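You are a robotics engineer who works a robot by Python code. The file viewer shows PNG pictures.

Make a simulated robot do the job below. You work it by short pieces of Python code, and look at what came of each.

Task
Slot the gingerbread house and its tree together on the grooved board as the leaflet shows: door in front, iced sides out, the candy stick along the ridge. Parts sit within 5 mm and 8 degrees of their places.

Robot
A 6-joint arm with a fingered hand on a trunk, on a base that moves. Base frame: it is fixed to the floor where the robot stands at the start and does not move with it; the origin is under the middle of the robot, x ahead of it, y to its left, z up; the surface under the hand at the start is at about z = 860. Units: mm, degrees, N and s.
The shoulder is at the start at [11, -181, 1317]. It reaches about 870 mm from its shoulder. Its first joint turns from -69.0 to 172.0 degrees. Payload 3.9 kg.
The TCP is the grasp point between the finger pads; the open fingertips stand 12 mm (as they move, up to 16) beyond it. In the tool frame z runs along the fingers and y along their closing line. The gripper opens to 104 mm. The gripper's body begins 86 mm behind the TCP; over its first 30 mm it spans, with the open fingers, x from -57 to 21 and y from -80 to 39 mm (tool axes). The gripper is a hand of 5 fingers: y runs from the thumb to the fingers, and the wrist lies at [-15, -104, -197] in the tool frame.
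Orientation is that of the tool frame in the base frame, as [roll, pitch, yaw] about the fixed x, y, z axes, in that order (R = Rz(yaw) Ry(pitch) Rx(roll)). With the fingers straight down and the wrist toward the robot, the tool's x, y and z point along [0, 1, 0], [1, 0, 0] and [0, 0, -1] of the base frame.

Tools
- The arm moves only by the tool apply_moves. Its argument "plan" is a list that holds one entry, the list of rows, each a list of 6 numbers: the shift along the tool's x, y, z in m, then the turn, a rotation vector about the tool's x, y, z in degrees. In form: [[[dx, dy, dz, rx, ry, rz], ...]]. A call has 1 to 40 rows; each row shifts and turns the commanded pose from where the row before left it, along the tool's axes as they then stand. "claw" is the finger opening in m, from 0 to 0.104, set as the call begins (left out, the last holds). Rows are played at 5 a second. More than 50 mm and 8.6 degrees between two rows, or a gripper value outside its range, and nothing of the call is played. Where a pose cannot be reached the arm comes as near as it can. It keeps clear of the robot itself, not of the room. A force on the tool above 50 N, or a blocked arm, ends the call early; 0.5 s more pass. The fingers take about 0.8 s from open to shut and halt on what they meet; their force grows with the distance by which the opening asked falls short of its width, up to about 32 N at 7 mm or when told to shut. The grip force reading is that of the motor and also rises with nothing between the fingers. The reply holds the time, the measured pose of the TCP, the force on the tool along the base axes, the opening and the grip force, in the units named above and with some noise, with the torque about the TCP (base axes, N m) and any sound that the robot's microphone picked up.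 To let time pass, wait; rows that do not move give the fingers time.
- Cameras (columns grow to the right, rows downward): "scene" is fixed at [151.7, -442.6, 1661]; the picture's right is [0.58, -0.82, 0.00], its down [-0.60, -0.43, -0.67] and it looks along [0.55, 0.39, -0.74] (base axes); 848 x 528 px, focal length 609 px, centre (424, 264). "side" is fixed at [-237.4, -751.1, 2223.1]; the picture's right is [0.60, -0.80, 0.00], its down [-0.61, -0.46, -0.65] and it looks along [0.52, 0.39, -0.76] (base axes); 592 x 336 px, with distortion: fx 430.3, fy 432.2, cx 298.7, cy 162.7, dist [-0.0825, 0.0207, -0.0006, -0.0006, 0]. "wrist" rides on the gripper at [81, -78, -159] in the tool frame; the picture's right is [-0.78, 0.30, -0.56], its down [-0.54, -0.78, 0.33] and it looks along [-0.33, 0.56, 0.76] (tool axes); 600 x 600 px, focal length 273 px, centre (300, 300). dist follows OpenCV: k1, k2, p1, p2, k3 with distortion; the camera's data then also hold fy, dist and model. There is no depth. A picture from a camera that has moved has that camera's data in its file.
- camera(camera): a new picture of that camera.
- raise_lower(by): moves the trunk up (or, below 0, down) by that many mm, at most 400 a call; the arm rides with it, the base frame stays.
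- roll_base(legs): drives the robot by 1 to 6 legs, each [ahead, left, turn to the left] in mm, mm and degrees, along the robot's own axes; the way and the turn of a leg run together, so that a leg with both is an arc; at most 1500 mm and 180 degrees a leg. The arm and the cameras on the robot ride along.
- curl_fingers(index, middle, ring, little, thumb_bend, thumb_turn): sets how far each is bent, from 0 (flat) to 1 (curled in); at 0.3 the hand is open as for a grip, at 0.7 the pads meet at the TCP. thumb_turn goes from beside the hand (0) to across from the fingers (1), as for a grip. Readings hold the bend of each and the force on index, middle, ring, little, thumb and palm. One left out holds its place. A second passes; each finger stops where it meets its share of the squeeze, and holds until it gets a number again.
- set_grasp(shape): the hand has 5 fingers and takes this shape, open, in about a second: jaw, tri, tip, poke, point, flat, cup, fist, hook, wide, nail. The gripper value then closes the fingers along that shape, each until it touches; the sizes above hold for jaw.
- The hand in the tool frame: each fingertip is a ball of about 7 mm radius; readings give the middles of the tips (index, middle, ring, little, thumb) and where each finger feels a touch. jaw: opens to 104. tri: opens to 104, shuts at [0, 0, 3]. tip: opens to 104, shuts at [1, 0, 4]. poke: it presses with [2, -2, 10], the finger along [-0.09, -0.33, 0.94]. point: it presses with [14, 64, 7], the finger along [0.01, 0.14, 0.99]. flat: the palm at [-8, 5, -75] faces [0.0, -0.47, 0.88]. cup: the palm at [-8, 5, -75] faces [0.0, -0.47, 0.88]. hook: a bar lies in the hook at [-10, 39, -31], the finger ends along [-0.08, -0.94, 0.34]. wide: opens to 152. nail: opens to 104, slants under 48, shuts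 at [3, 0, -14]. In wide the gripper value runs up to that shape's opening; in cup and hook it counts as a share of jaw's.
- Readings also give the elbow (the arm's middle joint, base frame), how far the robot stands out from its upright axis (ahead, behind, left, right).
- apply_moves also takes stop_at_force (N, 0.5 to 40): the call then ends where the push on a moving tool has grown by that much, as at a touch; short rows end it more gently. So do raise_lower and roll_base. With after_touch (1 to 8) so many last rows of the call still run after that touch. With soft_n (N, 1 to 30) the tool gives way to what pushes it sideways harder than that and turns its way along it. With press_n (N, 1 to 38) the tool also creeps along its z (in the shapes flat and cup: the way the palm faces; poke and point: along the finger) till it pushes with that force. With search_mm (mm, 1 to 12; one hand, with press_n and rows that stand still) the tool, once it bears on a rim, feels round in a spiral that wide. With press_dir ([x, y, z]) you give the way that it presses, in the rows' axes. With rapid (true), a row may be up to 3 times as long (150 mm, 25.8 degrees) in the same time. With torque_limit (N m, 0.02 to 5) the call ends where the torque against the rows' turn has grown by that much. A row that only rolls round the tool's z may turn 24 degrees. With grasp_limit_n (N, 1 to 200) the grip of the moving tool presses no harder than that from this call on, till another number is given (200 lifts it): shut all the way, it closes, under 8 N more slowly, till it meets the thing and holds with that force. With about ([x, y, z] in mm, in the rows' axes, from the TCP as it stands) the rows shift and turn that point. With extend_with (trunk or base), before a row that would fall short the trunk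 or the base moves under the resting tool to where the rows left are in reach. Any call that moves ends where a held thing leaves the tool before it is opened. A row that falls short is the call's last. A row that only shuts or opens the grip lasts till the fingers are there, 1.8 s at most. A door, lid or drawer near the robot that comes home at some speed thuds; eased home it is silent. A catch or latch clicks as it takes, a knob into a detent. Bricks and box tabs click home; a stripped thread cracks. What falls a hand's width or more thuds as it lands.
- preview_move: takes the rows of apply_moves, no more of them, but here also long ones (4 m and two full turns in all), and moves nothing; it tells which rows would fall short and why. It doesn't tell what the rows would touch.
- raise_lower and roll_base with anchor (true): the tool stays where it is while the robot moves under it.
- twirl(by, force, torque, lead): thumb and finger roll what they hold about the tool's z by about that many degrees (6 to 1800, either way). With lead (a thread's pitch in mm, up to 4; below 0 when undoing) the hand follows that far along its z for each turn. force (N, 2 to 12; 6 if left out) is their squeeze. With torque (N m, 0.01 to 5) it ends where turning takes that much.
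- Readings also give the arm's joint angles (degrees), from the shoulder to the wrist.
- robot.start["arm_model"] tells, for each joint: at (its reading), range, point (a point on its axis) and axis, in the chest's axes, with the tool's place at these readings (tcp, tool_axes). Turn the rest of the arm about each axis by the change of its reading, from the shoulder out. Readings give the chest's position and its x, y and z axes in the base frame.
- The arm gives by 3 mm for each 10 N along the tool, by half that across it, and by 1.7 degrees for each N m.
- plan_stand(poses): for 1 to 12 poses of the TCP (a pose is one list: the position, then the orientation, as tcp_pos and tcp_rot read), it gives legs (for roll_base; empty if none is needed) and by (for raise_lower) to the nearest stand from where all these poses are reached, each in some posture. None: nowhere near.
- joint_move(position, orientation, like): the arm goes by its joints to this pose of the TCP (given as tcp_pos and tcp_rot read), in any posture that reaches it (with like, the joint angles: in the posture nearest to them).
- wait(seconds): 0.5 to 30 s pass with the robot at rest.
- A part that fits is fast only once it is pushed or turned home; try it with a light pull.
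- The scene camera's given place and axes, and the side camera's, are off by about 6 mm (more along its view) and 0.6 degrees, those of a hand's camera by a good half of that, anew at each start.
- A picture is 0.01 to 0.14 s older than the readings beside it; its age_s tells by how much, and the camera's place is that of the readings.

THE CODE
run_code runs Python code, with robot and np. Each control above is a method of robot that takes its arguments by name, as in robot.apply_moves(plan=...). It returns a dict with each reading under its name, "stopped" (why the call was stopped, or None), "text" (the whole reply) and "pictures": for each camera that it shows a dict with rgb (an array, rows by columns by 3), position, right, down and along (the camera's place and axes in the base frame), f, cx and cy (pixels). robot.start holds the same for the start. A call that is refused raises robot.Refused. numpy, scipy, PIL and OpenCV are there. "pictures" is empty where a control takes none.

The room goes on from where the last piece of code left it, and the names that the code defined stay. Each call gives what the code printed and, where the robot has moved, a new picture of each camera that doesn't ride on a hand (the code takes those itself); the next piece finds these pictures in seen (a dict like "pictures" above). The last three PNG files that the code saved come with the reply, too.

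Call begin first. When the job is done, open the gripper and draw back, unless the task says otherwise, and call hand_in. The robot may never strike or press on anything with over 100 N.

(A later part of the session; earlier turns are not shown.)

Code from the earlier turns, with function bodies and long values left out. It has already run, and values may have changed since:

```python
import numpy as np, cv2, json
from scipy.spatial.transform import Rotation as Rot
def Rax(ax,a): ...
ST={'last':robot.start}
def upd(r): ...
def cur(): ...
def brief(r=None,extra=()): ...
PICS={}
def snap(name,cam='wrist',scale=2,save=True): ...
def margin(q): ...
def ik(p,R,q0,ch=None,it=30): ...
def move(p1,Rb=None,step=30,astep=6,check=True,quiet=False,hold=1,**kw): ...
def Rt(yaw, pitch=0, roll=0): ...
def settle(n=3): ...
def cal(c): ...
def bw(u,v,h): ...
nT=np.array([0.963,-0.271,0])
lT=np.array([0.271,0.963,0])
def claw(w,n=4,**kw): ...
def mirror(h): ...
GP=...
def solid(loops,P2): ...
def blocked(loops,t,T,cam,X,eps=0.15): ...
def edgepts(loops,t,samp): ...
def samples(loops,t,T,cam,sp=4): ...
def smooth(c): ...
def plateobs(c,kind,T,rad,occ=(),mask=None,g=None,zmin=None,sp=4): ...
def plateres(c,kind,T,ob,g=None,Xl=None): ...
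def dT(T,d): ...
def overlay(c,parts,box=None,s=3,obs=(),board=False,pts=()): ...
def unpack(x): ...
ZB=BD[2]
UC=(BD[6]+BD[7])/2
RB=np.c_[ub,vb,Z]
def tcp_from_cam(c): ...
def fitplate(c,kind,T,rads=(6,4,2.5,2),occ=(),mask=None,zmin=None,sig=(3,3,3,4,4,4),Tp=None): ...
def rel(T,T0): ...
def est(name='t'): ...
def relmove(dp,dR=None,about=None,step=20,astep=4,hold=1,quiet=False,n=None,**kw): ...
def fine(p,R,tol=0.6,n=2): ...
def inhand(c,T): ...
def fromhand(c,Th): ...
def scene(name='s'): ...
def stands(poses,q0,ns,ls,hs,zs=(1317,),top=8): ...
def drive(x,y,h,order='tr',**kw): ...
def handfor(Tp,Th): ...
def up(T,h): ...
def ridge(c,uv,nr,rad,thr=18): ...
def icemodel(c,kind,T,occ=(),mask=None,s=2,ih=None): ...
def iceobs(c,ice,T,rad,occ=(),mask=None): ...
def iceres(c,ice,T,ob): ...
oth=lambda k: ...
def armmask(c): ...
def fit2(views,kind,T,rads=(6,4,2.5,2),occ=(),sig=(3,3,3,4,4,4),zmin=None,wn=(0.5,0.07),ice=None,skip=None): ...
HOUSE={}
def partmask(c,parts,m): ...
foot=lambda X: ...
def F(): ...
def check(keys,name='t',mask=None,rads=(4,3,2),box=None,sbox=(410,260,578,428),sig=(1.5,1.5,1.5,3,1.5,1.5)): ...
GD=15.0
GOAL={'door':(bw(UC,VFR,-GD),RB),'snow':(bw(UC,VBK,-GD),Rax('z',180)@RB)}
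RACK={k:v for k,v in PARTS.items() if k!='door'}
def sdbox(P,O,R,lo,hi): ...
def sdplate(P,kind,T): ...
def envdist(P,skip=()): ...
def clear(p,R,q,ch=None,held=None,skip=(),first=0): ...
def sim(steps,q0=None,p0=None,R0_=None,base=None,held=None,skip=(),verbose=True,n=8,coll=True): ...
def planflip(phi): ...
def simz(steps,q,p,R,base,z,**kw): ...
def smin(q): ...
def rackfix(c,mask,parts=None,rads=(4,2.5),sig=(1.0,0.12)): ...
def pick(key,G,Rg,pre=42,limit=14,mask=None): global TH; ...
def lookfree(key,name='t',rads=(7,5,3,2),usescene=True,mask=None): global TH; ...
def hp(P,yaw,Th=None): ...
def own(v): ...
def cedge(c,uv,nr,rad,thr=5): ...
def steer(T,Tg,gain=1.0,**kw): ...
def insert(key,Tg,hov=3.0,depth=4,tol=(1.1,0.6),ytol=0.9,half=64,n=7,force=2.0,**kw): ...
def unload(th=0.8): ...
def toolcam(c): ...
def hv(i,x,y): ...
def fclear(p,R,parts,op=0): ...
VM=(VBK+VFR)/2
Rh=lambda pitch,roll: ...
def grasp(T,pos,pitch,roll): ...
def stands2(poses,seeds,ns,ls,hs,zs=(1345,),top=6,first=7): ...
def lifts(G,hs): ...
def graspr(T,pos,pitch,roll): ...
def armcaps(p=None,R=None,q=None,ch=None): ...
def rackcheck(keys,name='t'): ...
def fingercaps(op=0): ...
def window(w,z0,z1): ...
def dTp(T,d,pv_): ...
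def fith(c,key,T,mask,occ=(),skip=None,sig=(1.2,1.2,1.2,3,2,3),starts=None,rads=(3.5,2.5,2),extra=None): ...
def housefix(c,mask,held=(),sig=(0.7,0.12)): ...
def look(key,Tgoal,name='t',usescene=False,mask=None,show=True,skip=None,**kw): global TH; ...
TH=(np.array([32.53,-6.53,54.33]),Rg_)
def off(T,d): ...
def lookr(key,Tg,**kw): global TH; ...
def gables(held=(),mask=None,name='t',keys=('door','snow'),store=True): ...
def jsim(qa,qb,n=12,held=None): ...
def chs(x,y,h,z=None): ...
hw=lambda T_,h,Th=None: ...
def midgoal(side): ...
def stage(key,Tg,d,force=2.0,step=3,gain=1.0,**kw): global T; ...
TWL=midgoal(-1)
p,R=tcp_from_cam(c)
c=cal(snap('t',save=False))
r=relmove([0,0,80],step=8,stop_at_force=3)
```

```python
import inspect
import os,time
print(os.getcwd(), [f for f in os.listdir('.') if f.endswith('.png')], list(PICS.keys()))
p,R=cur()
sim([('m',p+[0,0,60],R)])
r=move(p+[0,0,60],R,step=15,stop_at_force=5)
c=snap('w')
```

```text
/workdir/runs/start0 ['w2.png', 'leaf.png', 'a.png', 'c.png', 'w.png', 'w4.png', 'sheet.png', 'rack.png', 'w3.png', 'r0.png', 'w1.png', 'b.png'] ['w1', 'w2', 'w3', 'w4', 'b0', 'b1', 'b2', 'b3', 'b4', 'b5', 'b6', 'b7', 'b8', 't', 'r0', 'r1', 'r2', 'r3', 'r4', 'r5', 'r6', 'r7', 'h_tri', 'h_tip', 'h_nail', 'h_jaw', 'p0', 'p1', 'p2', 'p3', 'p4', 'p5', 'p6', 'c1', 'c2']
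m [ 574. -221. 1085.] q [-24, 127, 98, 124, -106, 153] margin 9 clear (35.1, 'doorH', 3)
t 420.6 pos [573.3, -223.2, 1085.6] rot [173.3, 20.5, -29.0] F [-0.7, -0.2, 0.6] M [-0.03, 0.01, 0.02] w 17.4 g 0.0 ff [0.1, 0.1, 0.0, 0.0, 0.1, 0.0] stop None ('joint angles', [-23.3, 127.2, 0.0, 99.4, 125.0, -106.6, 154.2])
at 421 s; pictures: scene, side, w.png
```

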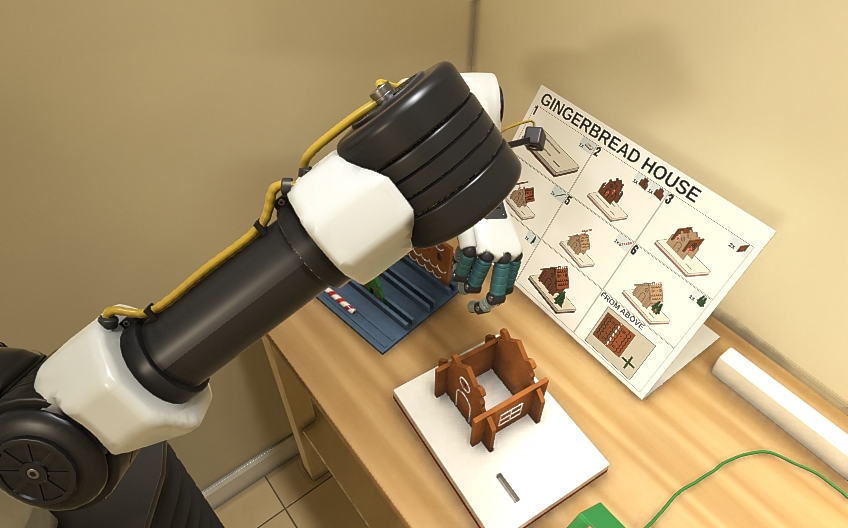

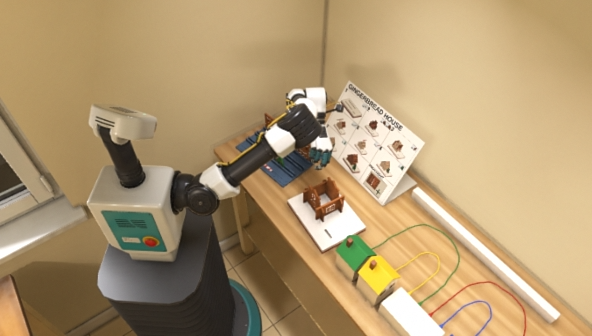

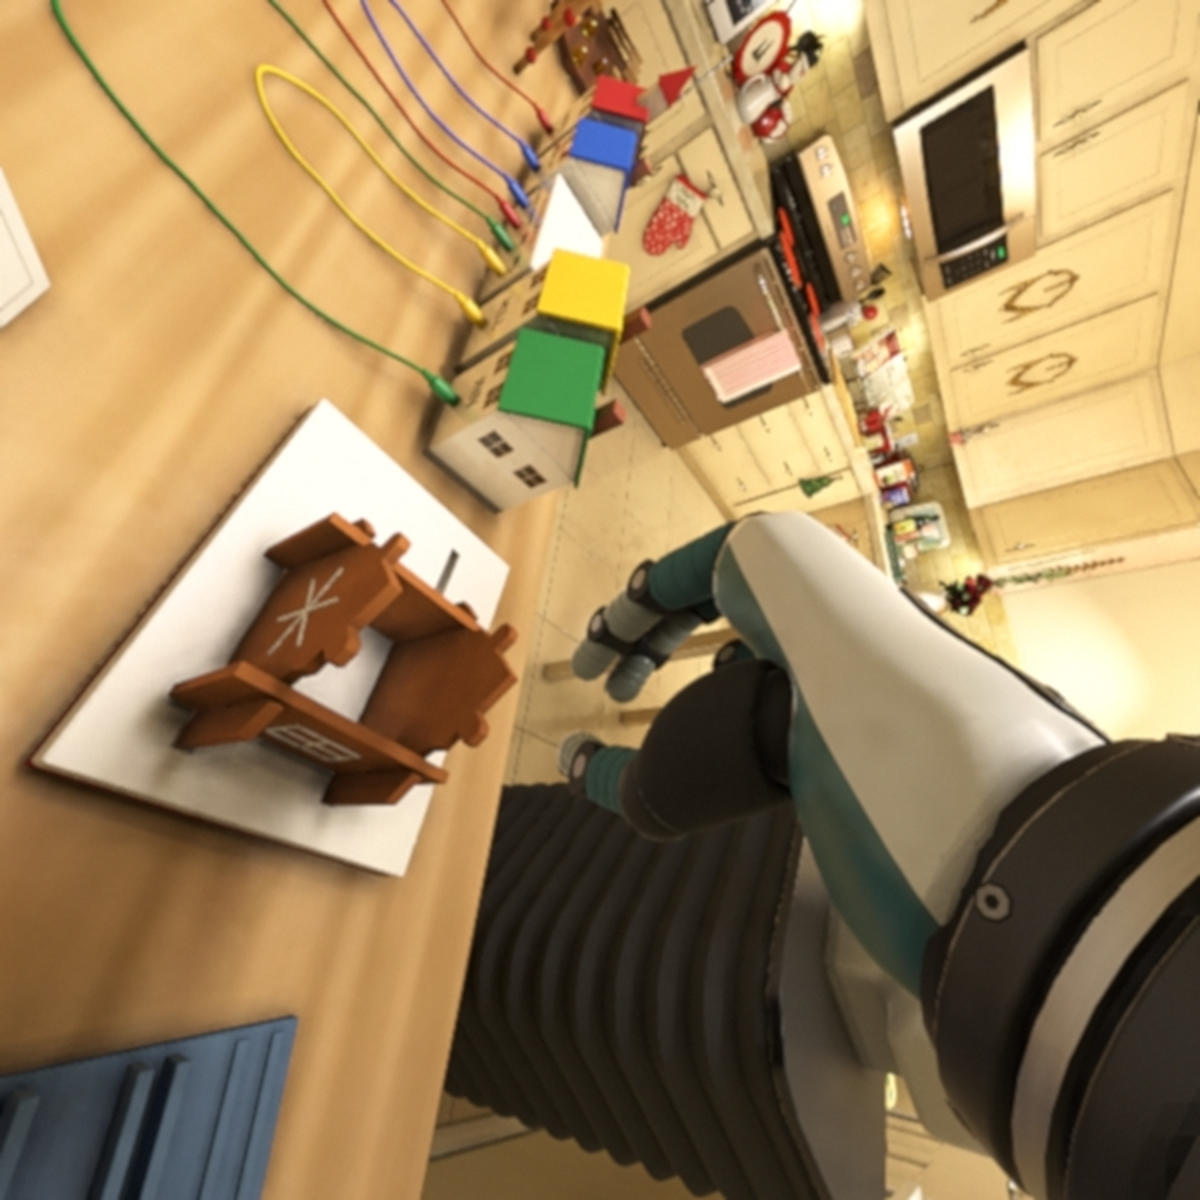

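View /workdir/runs/start0/leaf.png

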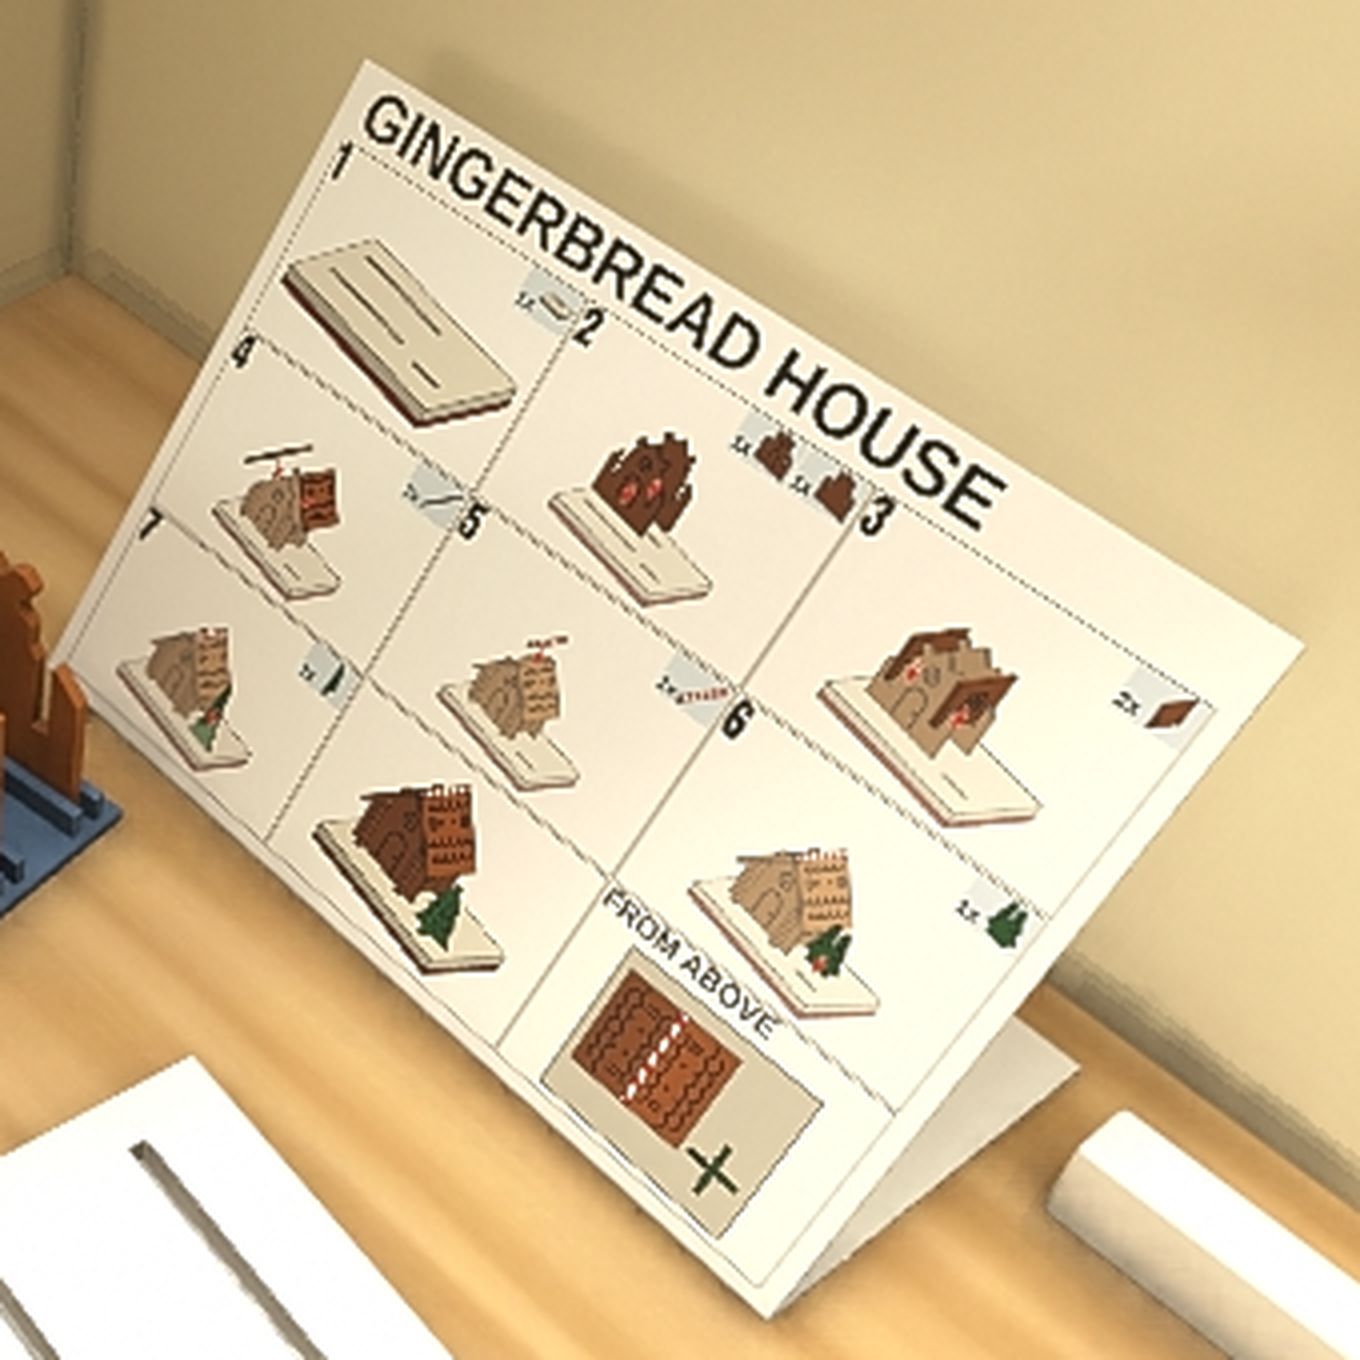

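View /workdir/runs/start0/rack.png

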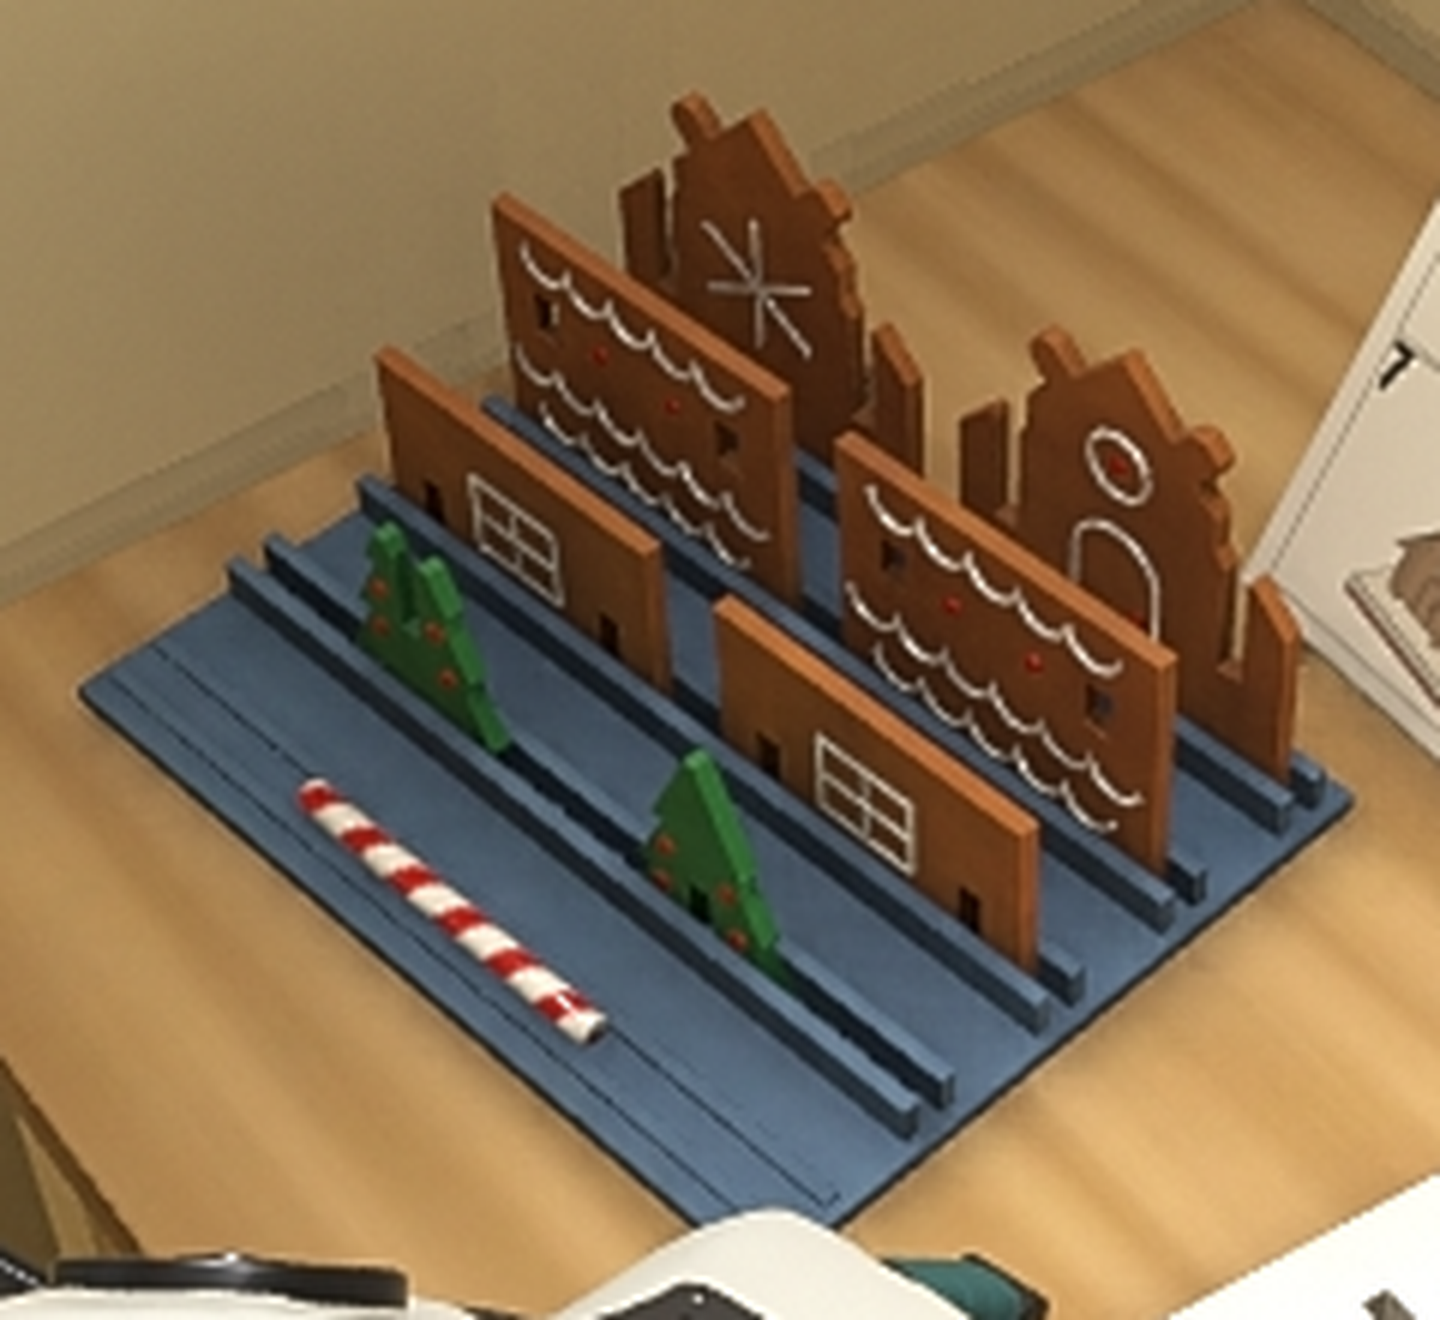

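```python
settle(1)
check(['door','snow'],sbox=(410,300,578,468))
def tabs():
    out={}
    for k in ('door','snow'):
        T=HOUSE[k][1]
        for s in (-1,1):
            x=s*((GP['ta']+GP['tb'])/2+5);z=GP['H']-(GP['ta']+GP['tb'])/2+5
            P=T[0]+T[1]@[x,0,z];out[k,s]=(P-bw(UC,VM,0))@RB
    return out
for k,v in tabs().items(): print(k,v)
```

```text
door [-1.03 -0.27  0.77  0.53  0.09 -0.22] [(67, 0.26), (137, 0.15), (0, 0), (60, 0.07)]
snow [-0.69 -0.2   1.33 -1.28 -0.02 -0.16] [(117, 0.32), (121, 0.17), (32, 0.15), (0, 0)]
('door', -1) [-28.68 -41.29 103.02]
('door', 1) [ 26.96 -41.5  102.94]
('snow', -1) [ 28.55  37.54 103.51]
('snow', 1) [-27.1   37.7  103.53]
at 421 s; pictures: scene, side, a.png
```

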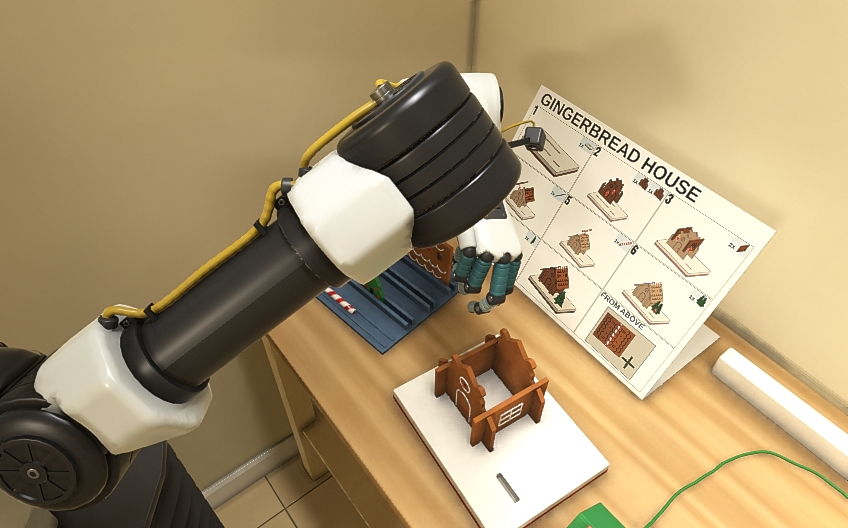

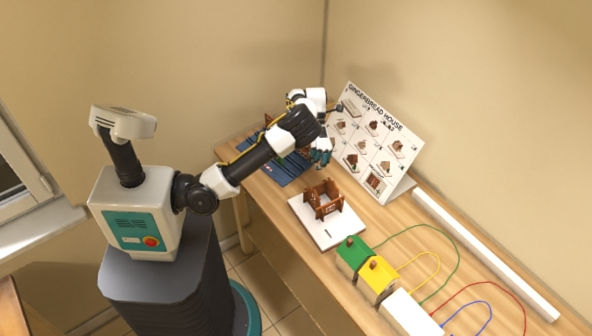

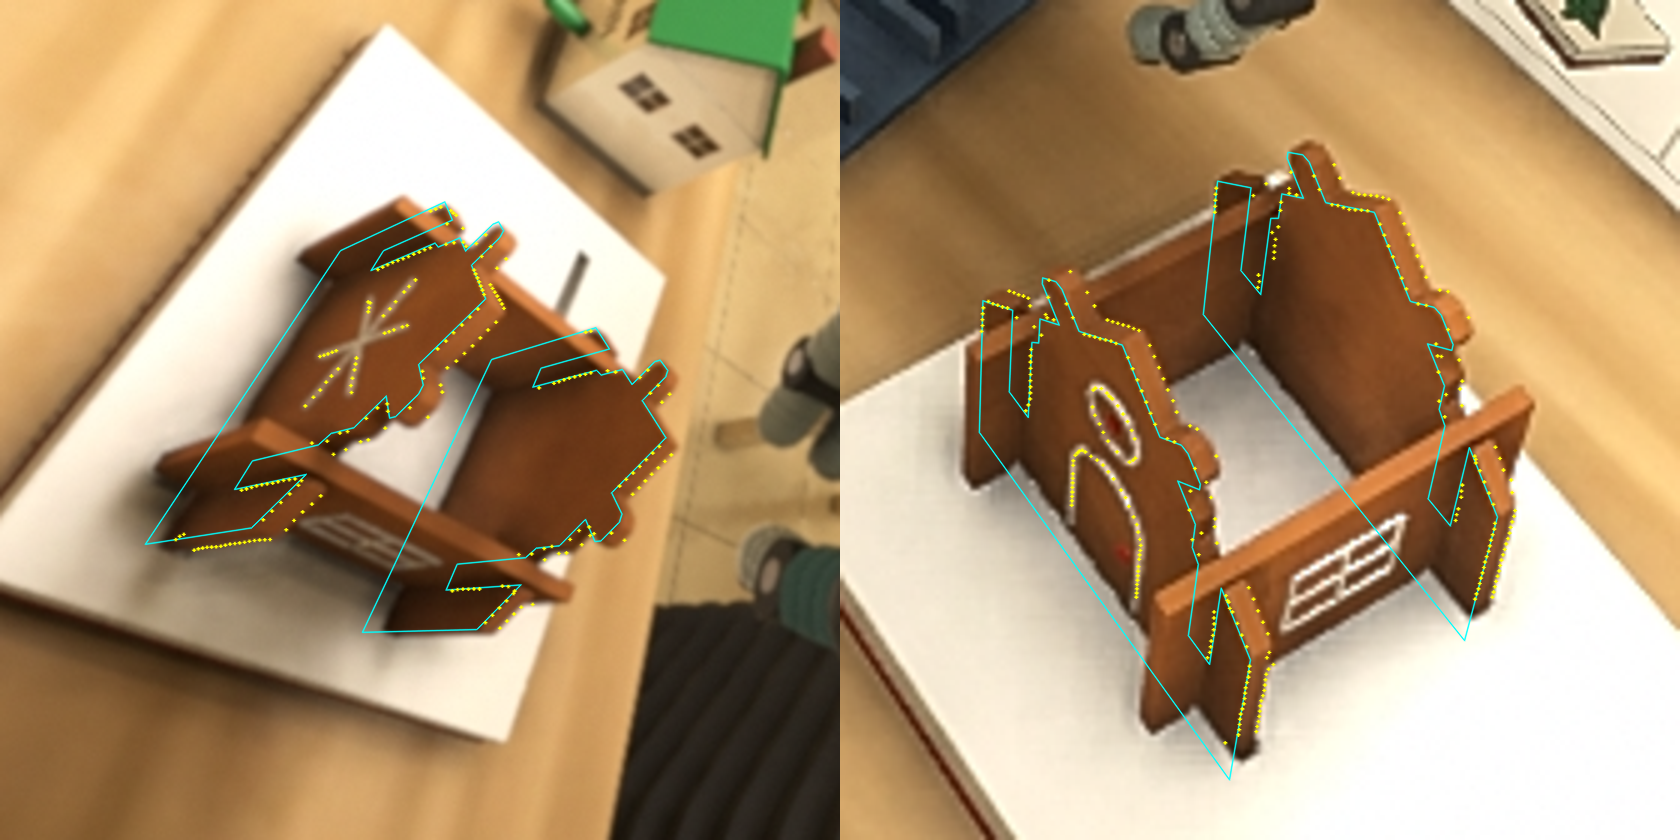

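```python
def roofgoal(side,down=0.0):
    tb=tabs();ks=[k for k,v in tb.items() if v[0]*side>0];a,b=tb[ks[0]],tb[ks[1]]   # front, back
    m=(a+b)/2;yaw=np.degrees(np.arctan2(-(b[0]-a[0]),b[1]-a[1]))
    R=Rax('z',90*side+yaw)@RB@Rax('x',-45)
    m[2]=ZB+GP['H']-GD-(GP['ta']+GP['tb'])/2+5-ZB
    Pt=bw(UC,VM,0)+RB@m            # a point 7.07 over the slope on the tab's axis
    o=Pt+R@[0,7.07-3.5,-(GP['rh']-(GP['h0']+GP['h1'])/2)-down]
    return (o,R)
print(GD,[ (k,(HOUSE[k][1][0]-bw(UC,VM,0))@RB) for k in HOUSE])
for s,k in ((1,'roofR'),(-1,'roofL')):
    GOAL[k]=roofgoal(s);T=GOAL[k];print(k,(T[0]-bw(UC,VM,0))@RB,(T[0]+T[1]@[0,3.5,GP['rh']]-bw(UC,VM,0))@RB,T[1].T@RB)
H_=GP['rh']
for x in (0,-5,-8):
  for dep in (16,22,28):
    G,Rg=grasp(GOAL['roofR'],[x,0,H_-dep],0,0)
    print('top',x,dep,fclear(G,Rg,HOUSE),fclear(G,Rg,HOUSE,10),fclear(G,Rg,{'me':('roof',GOAL['roofR'])},10))
HH=dict(HOUSE);HH['roofR']=('roof',GOAL['roofR'])
for roll in (60,70,80,90):
  for dep in (25,32,40):
    ins=18.3-2.5-(9*np.cos(np.radians(roll))+4*np.sin(np.radians(roll))+7)
    G,Rg=grasp(GOAL['roofL'],[GP['rw']-ins,0,H_-dep],0,roll)
    print('side',roll,dep,round(ins,1),fclear(G,Rg,HH),fclear(G,Rg,HH,10),(Rg[:,2]@RB))
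```

```text
15.0 [('door', array([ -1.03, -40.31, -14.23])), ('snow', array([  0.69,  40.24, -13.67])), ('wallR', array([43.47, -0.26, -0.23])), ('wallL', array([-44.92,  -0.71,  -1.87]))]
roofR [71.64 -2.86 53.27] [ -0.16  -1.42 120.13] [[ 0.02  1.    0.  ]
 [-0.71  0.01 -0.71]
 [-0.71  0.01  0.71]]
roofL [-71.78  -0.92  53.27] [  0.02  -2.36 120.13] [[-0.02 -1.    0.  ]
 [ 0.71 -0.01 -0.71]
 [ 0.71 -0.01  0.71]]
top 0 16 (3.4, 'snow', 3) (3.4, 'snow', 3) (0.5, 'me', 1)
top 0 22 (0.4, 'snow', 3) (0.4, 'snow', 3) (0.5, 'me', 1)
top 0 28 (-0.1, 'snow', 3) (-0.1, 'snow', 3) (0.5, 'me', 1)
top -5 16 (6.9, 'snow', 3) (6.9, 'snow', 3) (0.5, 'me', 1)
top -5 22 (4.7, 'snow', 3) (4.7, 'snow', 3) (0.5, 'me', 1)
top -5 28 (4.3, 'snow', 3) (4.3, 'snow', 3) (0.5, 'me', 1)
top -8 16 (9.3, 'snow', 3) (9.3, 'snow', 3) (0.5, 'me', 1)
top -8 22 (7.0, 'snow', 4) (7.0, 'snow', 4) (0.5, 'me', 1)
top -8 28 (5.2, 'snow', 4) (5.2, 'snow', 4) (0.5, 'me', 1)
side 60 25 0.8 (3.2, 'door', 1) (3.3, 'door', 1) [-0.34  0.87 -0.35]
side 60 32 0.8 (3.2, 'door', 1) (3.3, 'door', 1) [-0.34  0.87 -0.35]
side 60 40 0.8 (3.2, 'door', 1) (3.3, 'door', 1) [-0.34  0.87 -0.35]
side 70 25 2.0 (3.2, 'door', 1) (3.3, 'door', 1) [-0.22  0.94 -0.24]
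side 70 32 2.0 (3.2, 'door', 1) (3.3, 'door', 1) [-0.22  0.94 -0.24]
side 70 40 2.0 (3.2, 'door', 1) (3.3, 'door', 1) [-0.22  0.94 -0.24]
side 80 25 3.3 (3.3, 'door', 1) (3.3, 'door', 1) [-0.1   0.99 -0.12]
side 80 32 3.3 (3.2, 'door', 1) (3.3, 'door', 1) [-0.1   0.99 -0.12]
side 80 40 3.3 (3.2, 'door', 1) (3.3, 'door', 1) [-0.1   0.99 -0.12]
side 90 25 4.8 (3.3, 'door', 1) (3.3, 'door', 1) [ 0.02  1.   -0.  ]
side 90 32 4.8 (3.2, 'door', 1) (3.3, 'door', 1) [ 0.02  1.   -0.  ]
side 90 40 4.8 (3.2, 'door', 1) (3.3, 'door', 1) [ 0.02  1.   -0.  ]
at 421 s; pictures: none, as the robot has not moved
```

```python
S_nom=[27,8,0,101,8,-90,1.5];S_90=[42,11,0,64,43,-93,-64];S_up=ST['last']['joint angles']
gposR=[-6,0,H_-20]
def place_poses(key,gpos,pitch,roll,back=45):
    Tg=GOAL[key];out=[]
    for d in (50,20,0): out.append(grasp(off(Tg,[0,-d,0]),gpos,pitch,roll))
    G,Rg=out[-1];out.append((G-Rg[:,2]*back,Rg));return out
t0=time.time()
print('place right roof');o=stands2(place_poses('roofR',gposR,0,0),[S_90,S_nom],(-80,-40,0,40),(-100,-50,0,50),(-15,0,15,30),top=6)
print('pick right roof');o=stands2(lifts(grasp(RACK['roofR'][1],gposR,0,0),(0,45,130)),[S_nom],(-40,0,40),(-100,-50,0,50),(15,30,40,55),top=5)
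print(time.time()-t0, nT,lT)
```

```text
place right roof
(10, -40, 0, 0, 1345, (-39, 11), [71, -3, 21, -8, -94, -63]) (42.2, 'snowH', 7)
(9, -40, 50, 0, 1345, (-25, 59), [65, 0, 33, -7, -99, -68]) (42.2, 'snowH', 7)
(8, -80, 0, 15, 1345, (-77, 22), [65, 13, 32, -1, -99, -63]) (42.2, 'snowH', 7)
(8, 0, 50, -15, 1345, (14, 48), [70, -15, 22, -12, -93, -67]) (42.2, 'snowH', 7)
(7, -80, 50, 15, 1345, (-63, 70), [60, 18, 40, 2, -103, -67]) (42.2, 'snowH', 7)
(6, 0, -100, 0, 1345, (-27, -96), [67, -13, 27, -12, -98, -54]) (42.2, 'snowH', 7)
pick right roof
(32, -40, 0, 30, 1345, (-39, 11), [54, 15, 59, -6, -82, 28]) (47.0, 'roofRR', 7)
(30, -40, -50, 40, 1345, (-52, -37), [50, 23, 62, -3, -85, 33]) (47.0, 'roofRR', 7)
(30, 0, -50, 30, 1345, (-14, -48), [53, 7, 62, -13, -85, 31]) (47.0, 'roofRR', 7)
(28, -40, 50, 30, 1345, (-25, 59), [48, 21, 69, 0, -86, 27]) (47.0, 'roofRR', 7)
(28, 0, -100, 40, 1345, (-27, -96), [51, 16, 63, -10, -87, 36]) (47.0, 'roofRR', 7)
1.9873342514038086 [ 0.96 -0.27  0.  ] [0.27 0.96 0.  ]
at 421 s; pictures: none, as the robot has not moved
```

```python
print([ (j['range']) for j in robot.start['arm_model']['joints']] if 'joints' in robot.start['arm_model'] else robot.start['arm_model'])
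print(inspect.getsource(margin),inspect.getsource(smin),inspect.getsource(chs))
for roll in (0,20,-20):
    print('roll',roll,'down');o=stands2(place_poses('roofR',gposR,0,roll),[S_90,S_nom],(-160,-120,-80,-40,0,40),(-150,-100,-50,0,50),(-15,0,15,30,45),zs=(1345,1290,1240),top=4)
    print('roll',roll,'up');o=stands2(place_poses('roofR',gposR,0,roll),[[-35,134,0,98,126,-92,0],[-35,134,0,98,126,-92,-60],[-35,134,0,98,126,-92,60]],(-120,-40,40,120),(-150,-50,50),(-15,0,15,30,45),zs=(1345,1240),top=3)
```

```text
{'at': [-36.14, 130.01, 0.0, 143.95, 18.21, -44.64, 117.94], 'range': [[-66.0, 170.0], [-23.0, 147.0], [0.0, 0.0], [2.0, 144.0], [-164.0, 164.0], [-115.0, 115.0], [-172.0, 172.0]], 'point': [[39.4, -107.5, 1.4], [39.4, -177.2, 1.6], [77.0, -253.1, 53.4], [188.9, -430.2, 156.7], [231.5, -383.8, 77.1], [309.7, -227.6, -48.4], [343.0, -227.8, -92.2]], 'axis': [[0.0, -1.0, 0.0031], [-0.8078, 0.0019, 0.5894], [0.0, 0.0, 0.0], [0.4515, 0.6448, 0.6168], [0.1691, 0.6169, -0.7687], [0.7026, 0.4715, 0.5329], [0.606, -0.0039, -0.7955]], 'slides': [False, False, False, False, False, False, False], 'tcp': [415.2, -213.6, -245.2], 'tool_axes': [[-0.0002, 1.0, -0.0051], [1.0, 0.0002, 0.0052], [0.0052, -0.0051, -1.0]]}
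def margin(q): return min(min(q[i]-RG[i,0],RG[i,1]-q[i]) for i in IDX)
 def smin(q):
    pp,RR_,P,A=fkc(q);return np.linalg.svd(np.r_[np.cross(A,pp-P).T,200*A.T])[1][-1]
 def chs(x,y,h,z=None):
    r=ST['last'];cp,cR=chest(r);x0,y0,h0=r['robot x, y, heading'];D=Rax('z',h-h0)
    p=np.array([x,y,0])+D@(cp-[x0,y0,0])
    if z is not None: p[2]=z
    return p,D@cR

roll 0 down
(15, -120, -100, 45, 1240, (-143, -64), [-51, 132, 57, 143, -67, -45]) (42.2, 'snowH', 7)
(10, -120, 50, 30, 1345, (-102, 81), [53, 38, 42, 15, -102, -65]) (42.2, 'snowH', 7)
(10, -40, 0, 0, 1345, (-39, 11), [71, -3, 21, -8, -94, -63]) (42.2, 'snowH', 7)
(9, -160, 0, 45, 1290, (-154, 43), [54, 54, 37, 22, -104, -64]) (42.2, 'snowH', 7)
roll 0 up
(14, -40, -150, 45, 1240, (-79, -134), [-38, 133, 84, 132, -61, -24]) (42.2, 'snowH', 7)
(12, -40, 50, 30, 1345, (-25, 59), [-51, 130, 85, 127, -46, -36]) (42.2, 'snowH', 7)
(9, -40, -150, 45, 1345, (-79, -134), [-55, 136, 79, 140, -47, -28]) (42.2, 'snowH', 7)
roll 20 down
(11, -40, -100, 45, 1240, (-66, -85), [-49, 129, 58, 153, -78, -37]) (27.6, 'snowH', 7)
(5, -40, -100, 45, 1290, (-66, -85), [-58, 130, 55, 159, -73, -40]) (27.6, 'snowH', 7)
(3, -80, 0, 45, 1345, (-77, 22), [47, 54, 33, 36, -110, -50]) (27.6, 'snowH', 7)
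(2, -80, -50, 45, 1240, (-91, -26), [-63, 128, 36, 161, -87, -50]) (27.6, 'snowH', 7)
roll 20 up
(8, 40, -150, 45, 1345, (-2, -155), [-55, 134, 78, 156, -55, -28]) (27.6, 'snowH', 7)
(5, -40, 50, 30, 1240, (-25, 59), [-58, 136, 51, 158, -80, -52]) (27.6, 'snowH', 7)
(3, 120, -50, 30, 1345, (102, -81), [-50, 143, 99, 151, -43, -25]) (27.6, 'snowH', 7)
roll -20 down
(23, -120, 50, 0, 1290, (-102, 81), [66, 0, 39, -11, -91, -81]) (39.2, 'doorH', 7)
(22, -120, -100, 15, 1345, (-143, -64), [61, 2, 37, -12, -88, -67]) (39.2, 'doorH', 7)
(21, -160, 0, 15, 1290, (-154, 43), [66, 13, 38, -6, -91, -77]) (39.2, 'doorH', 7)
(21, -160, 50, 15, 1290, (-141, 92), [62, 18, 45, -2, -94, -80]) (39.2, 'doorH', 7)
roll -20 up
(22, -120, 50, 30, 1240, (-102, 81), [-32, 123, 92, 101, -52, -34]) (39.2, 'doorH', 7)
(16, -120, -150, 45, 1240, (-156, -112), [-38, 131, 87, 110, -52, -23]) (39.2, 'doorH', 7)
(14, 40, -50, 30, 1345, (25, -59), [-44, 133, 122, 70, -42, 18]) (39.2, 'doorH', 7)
at 421 s; pictures: none, as the robot has not moved
```

```python
for roll in (-10,-15,-20):
  for x in (-4,-8,-12):
    G,Rg=grasp(GOAL['roofR'],[x,0,H_-21],0,roll)
    print(roll,x,fclear(G,Rg,HOUSE),fclear(G,Rg,HOUSE,10),[fclear(G-Rg[:,2]*b,Rg,HOUSE,10)[0] for b in (10,20,30,45)],fclear(G,Rg,{'me':('roof',GOAL['roofR'])},20))
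gposR=[-6,0,H_-21];rollR=-15
print('place');o=stands2(place_poses('roofR',gposR,0,rollR),[S_90],(-160,-130,-100,-70,-40),(-120,-80,-40,0,40),(-10,0,10,20,30),zs=(1345,),top=8)
print('pick');o=stands2(lifts(grasp(RACK['roofR'][1],gposR,0,rollR),(0,45,130)),[S_nom],(-130,-100,-70,-40,0),(-120,-80,-40,0,40),(10,20,30,40,55),top=8)
```

```text
-10 -4 (6.7, 'door', 1) (6.3, 'door', 1) [6.8, 8.6, 10.7, 15.9] (5.5, 'me', 1)
-10 -8 (3.0, 'door', 1) (2.4, 'door', 1) [3.2, 5.0, 7.5, 13.6] (5.5, 'me', 1)
-10 -12 (-0.5, 'door', 1) (-1.2, 'door', 1) [-0.6, 1.8, 4.5, 11.8] (5.5, 'me', 1)
-15 -4 (3.2, 'door', 1) (2.8, 'door', 1) [2.8, 4.6, 7.0, 12.4] (5.5, 'me', 2)
-15 -8 (-0.5, 'door', 1) (-1.1, 'door', 1) [-0.7, 1.5, 4.1, 10.7] (5.5, 'me', 2)
-15 -12 (-3.6, 'door', 1) (-4.6, 'door', 1) [-4.0, -1.3, 2.0, 9.6] (5.5, 'me', 2)
-20 -4 (-0.1, 'door', 1) (-0.5, 'door', 1) [-0.9, 0.8, 3.5, 9.1] (5.5, 'me', 2)
-20 -8 (-3.7, 'door', 1) (-4.5, 'door', 1) [-4.5, -1.8, 1.1, 8.1] (5.5, 'me', 2)
-20 -12 (-5.8, 'door', 1) (-7.7, 'door', 1) [-7.2, -3.8, -0.4, 7.2] (5.5, 'me', 2)
place
(20, -100, -80, 10, 1345, (-118, -50), [65, 0, 30, -12, -88, -66]) (41.4, 'doorH', 7)
(19, -160, -80, 30, 1345, (-176, -34), [60, 24, 36, 0, -90, -66]) (41.4, 'doorH', 7)
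(19, -130, -80, 20, 1345, (-147, -42), [63, 11, 34, -6, -90, -66]) (41.4, 'doorH', 7)
(18, -160, -40, 30, 1345, (-165, 5), [54, 28, 44, 4, -94, -68]) (41.4, 'doorH', 7)
(18, -160, 0, 30, 1345, (-154, 43), [49, 33, 50, 9, -96, -69]) (41.4, 'doorH', 7)
(18, -160, 40, 30, 1345, (-143, 82), [45, 38, 54, 15, -96, -69]) (41.4, 'doorH', 7)
(18, -100, -40, 10, 1345, (-107, -11), [60, 2, 41, -10, -93, -69]) (41.4, 'doorH', 7)
(18, -70, 0, 0, 1345, (-67, 19), [58, -5, 45, -14, -94, -74]) (41.4, 'doorH', 7)
pick
(29, -100, 0, 55, 1345, (-96, 27), [39, 48, 59, 6, -85, 32]) (46.8, 'roofRR', 7)
(29, -100, 40, 55, 1345, (-85, 66), [27, 56, 68, 17, -86, 37]) (46.8, 'roofRR', 7)
(29, -40, -40, 40, 1345, (-49, -28), [55, 18, 52, -18, -85, 27]) (46.8, 'roofRR', 7)
(29, -40, 40, 30, 1345, (-28, 49), [54, 13, 57, -18, -85, 21]) (46.8, 'roofRR', 7)
(28, -70, 0, 40, 1345, (-67, 19), [55, 24, 50, -14, -83, 25]) (46.8, 'roofRR', 7)
(28, -70, 40, 40, 1345, (-57, 57), [49, 28, 60, -8, -86, 24]) (46.8, 'roofRR', 7)
(27, 0, -40, 30, 1345, (-11, -39), [57, 4, 51, -27, -85, 27]) (46.8, 'roofRR', 7)
(26, 0, -80, 40, 1345, (-22, -77), [54, 12, 55, -23, -89, 30]) (46.8, 'roofRR', 7)
at 421 s; pictures: none, as the robot has not moved
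```

```python
for x in (0,3,6,9):
    G,Rg=grasp(GOAL['roofR'],[x,0,H_-21],0,-15);print(x,fclear(G,Rg,HOUSE),fclear(G,Rg,HOUSE,10))
print(ST['last']['chest position'])
r=upd(robot.raise_lower(by=float(1345-ST['last']['chest position'][2])));brief(r,['joint angles','chest position'])
p,R=cur()
sim([('m',np.array([640,-200,1170.]),Rt(-55,3,-18)),('m',np.array([670,-195,1150.]),Rt(-31,5,-20)),('b',8.5,-64.5,40.5,'tr'),('m',np.array([640,-205,1130.]),Rt(-30,3,-15))])
```

```text
0 (7.0, 'door', 1) (6.7, 'door', 1)
3 (9.5, 'snow', 3) (9.5, 'door', 1)
6 (7.2, 'snow', 3) (7.2, 'snow', 3)
9 (5.1, 'snow', 3) (5.1, 'snow', 3)
[45.5, 20.7, 1241.0]
t 423.0 pos [573.5, -221.2, 1187.9] rot [173.2, 20.5, -29.0] F [-0.6, 0.4, 0.2] M [0.0, 0.01, 0.02] w 17.4 g 0.0 ff [0.0, 0.0, 0.0, 0.0, 0.1, 0.0] stop None ('joint angles', [-29.1, 130.5, 0.0, 96.9, 127.2, -104.0, 152.0]) ('chest position', [38.2, 14.1, 1346.6])
m [ 640. -200. 1170.] q [-23, 123, 116, 82, -89, 120] margin 14 clear (172.3, 'snowH', 2)
m [ 670. -195. 1150.] q [-23, 113, 119, 59, -86, 104] margin 24 clear (163.0, 'snowH', 0)
b [ 641. -235. 1150.] q [-23, 113, 119, 59, -86, 104] margin 25 clear (134.6, 'snowH', 0)
m [ 640. -205. 1130.] q [-30, 122, 117, 66, -76, 115] margin 25 clear (134.8, 'snowH', 3)
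at 423 s; pictures: scene, side
```

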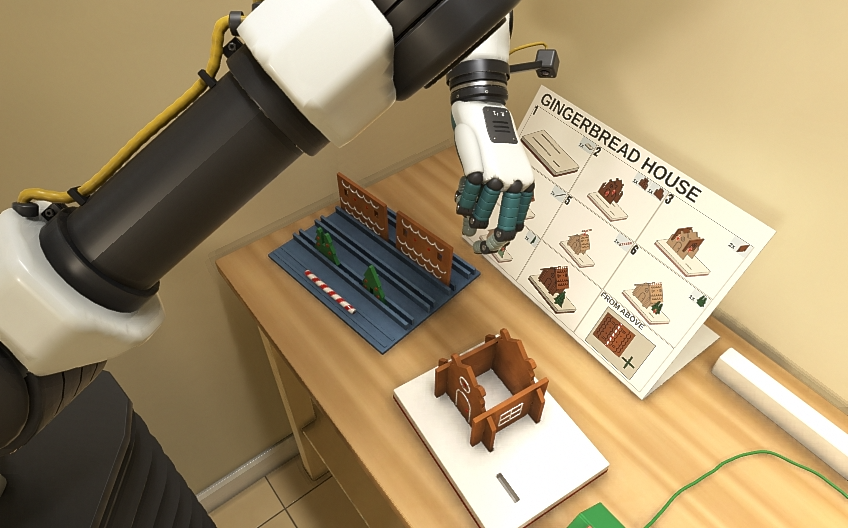

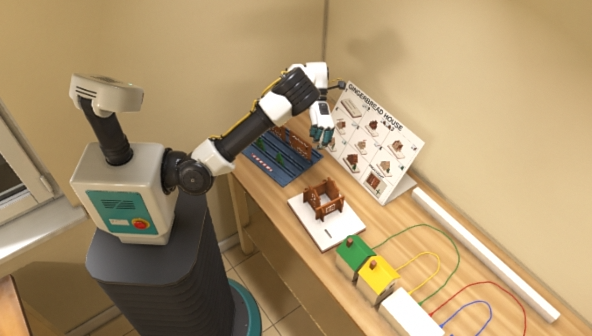

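```python
SC_free=scene('sfree');gposR=[3,0,H_-21];rollR=-15
move([640,-200,1170.],Rt(-55,3,-18),stop_at_force=8);move([670,-195,1150.],Rt(-31,5,-20),stop_at_force=8)
drive(8.5,-64.5,40.5,'tr')
move([640,-205,1130.],Rt(-30,3,-15),stop_at_force=8)
qa=np.array(ST['last']['joint angles'])
for pt,Rb in (((667,-27,1050),Rt(-9,0,0)),((667,-27,1080),Rt(-9,0,0)),((650,-40,1080),Rt(-9,0,-15)),((640,-60,1100),Rt(-9,0,-15)),((667,-27,1100),Rt(-9,0,-15))):
    qb,e=ik(np.array(pt,float),Rb,np.array(S_nom,float));print(pt,qb.round(),round(e,2),jsim(qa,qb,24))
```

```text
t 426.5 pos [639.4, -200.5, 1171.4] rot [176.8, 18.0, 34.3] F [0.3, -1.0, -1.0] M [-0.03, -0.01, 0.0] w 17.4 g 0.1 ff [0.0, 0.1, 0.0, 0.1, 0.0, 0.0] stop None ('joint angles', [-23.1, 124.1, 0.0, 116.7, 82.9, -89.7, 120.4])
t 428.6 pos [670.5, -196.7, 1150.9] rot [174.6, 19.7, 56.9] F [0.2, 0.0, -0.8] M [0.01, -0.02, 0.05] w 17.4 g 0.2 ff [0.0, 0.0, 0.0, 0.1, 0.0, 0.0] stop None ('joint angles', [-23.1, 113.5, 0.0, 119.4, 59.9, -86.9, 104.3])
t 431.0 pos [641.1, -237.3, 1149.9] rot [174.7, 19.7, 62.4] F [0.1, -0.5, 0.2] M [0.0, -0.03, -0.03] w 17.4 g 0.1 ff [0.0, 0.1, 0.1, 0.0, 0.0, 0.0] stop None ('robot x, y, heading', [11.1, -67.9, 40.6]) ('joint angles', [-23.1, 113.5, 0.0, 119.4, 59.9, -86.9, 104.4]) ('elbow', [391.9, -379.2, 1454.9])
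t 432.9 pos [640.4, -203.6, 1131.2] rot [176.6, 15.1, 59.2] F [-0.2, -0.5, -1.2] M [-0.05, 0.01, -0.01] w 17.4 g 0.1 ff [0.0, 0.1, 0.0, 0.0, 0.1, 0.0] stop None ('joint angles', [-30.0, 123.5, 0.0, 118.2, 67.0, -76.5, 115.9])
(667, -27, 1050) [ 29.  15.   0.  94. -12. -97.  41.] 0.0 (91, 1043, (69.2, 'roofRR', 2))
(667, -27, 1080) [  32.   16.    0.   96.  -12. -101.   39.] 0.0 (84, 1068, (84.4, 'decor', 12))
(650, -40, 1080) [  35.   10.    0.   90.  -28. -104.   28.] 0.0 (107, 1062, (83.1, 'decor', 12))
(640, -60, 1100) [  34.   12.    0.   96.  -26. -109.   26.] 0.0 (95, 1084, (83.7, 'decor', 12))
(667, -27, 1100) [  40.    9.    0.   85.  -29. -104.   27.] 0.0 (121, 1074, (89.7, 'decor', 12))
at 433 s; pictures: scene, side
```

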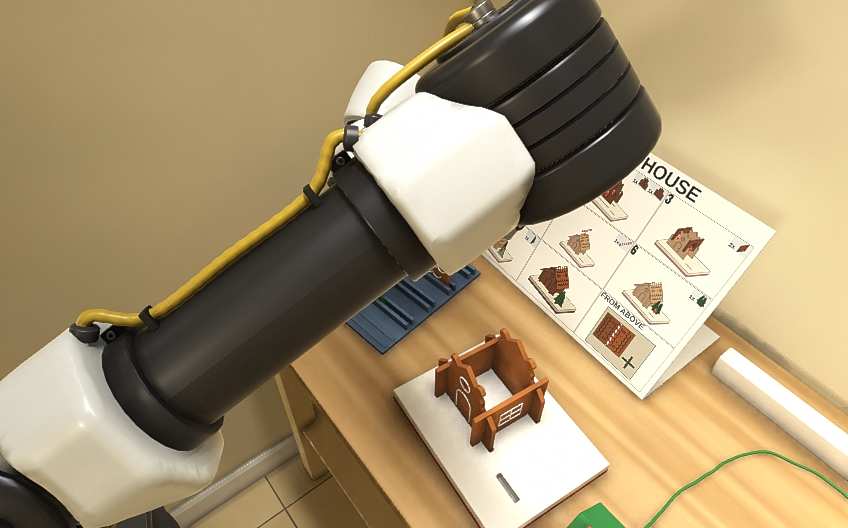

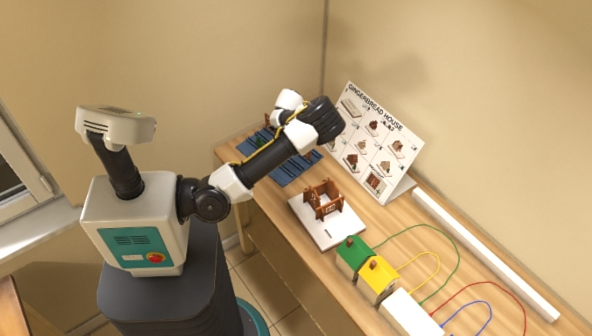

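```python
pt=np.array([667,-27,1080.]);Rb=Rt(-9,0,0);qb,e=ik(pt,Rb,np.array(S_nom,float))
rpy=Rot.from_matrix(Rb).as_euler('xyz',degrees=True)
r=upd(robot.joint_move(position=[float(a) for a in pt],orientation=[float(a) for a in rpy],like=[float(a) for a in qb]));brief(r,['joint angles','chest position','robot x, y, heading'])
G,Rg=grasp(RACK['roofR'][1],gposR,0,rollR);print(G,Rg)
for st in ((-67,19,40),(-49,-28,40)):
    print(st);sim([('b',*st,'tr'),('m',G+[0,0,100],Rg),('m',G+[0,0,45],Rg),('m',G,Rg)],skip=('roofRR',))
```

```text
t 437.7 pos [667.5, -25.5, 1080.3] rot [-179.9, 0.0, 81.1] F [-0.9, 0.1, -1.8] M [0.02, 0.06, -0.01] w 17.4 g 0.0 ff [0.0, 0.0, 0.0, 0.0, 0.0, 0.1] stop None ('joint angles', [32.0, 15.3, 0.0, 95.7, -12.2, -100.7, 38.9]) ('chest position', [-9.7, -87.6, 1348.7]) ('robot x, y, heading', [11.1, -67.9, 40.6])
[729.73 -38.8  943.92] [[ 0.13  0.99 -0.09]
 [ 0.96 -0.15 -0.25]
 [-0.26 -0.05 -0.96]]
(-67, 19, 40)
b [ 590.   55. 1080.] q [32, 15, 95, -12, -100, 38] margin 14 clear (116.3, 'wallL', 9)
m [ 730.  -39. 1044.] q [53, 23, 43, -14, -76, 26] margin 16 clear (97.9, 'roofLR', 2)
m [730. -39. 989.] q [52, 22, 34, -16, -67, 30] margin 33 clear (74.7, 'roofLR', 2)
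m [730. -39. 944.] q [55, 21, 20, -20, -56, 35] margin 18 clear (51.1, 'rack', 2)
(-49, -28, 40)
b [ 608.    8. 1080.] q [32, 15, 95, -12, -100, 38] margin 14 clear (119.3, 'trees', 2)
m [ 730.  -39. 1044.] q [53, 18, 45, -18, -79, 29] margin 16 clear (101.2, 'roofLR', 2)
m [730. -39. 989.] q [51, 18, 38, -19, -70, 33] margin 36 clear (74.7, 'roofLR', 2)
m [730. -39. 944.] q [53, 17, 26, -22, -61, 38] margin 25 clear (51.1, 'rack', 2)
at 438 s; pictures: scene, side
```

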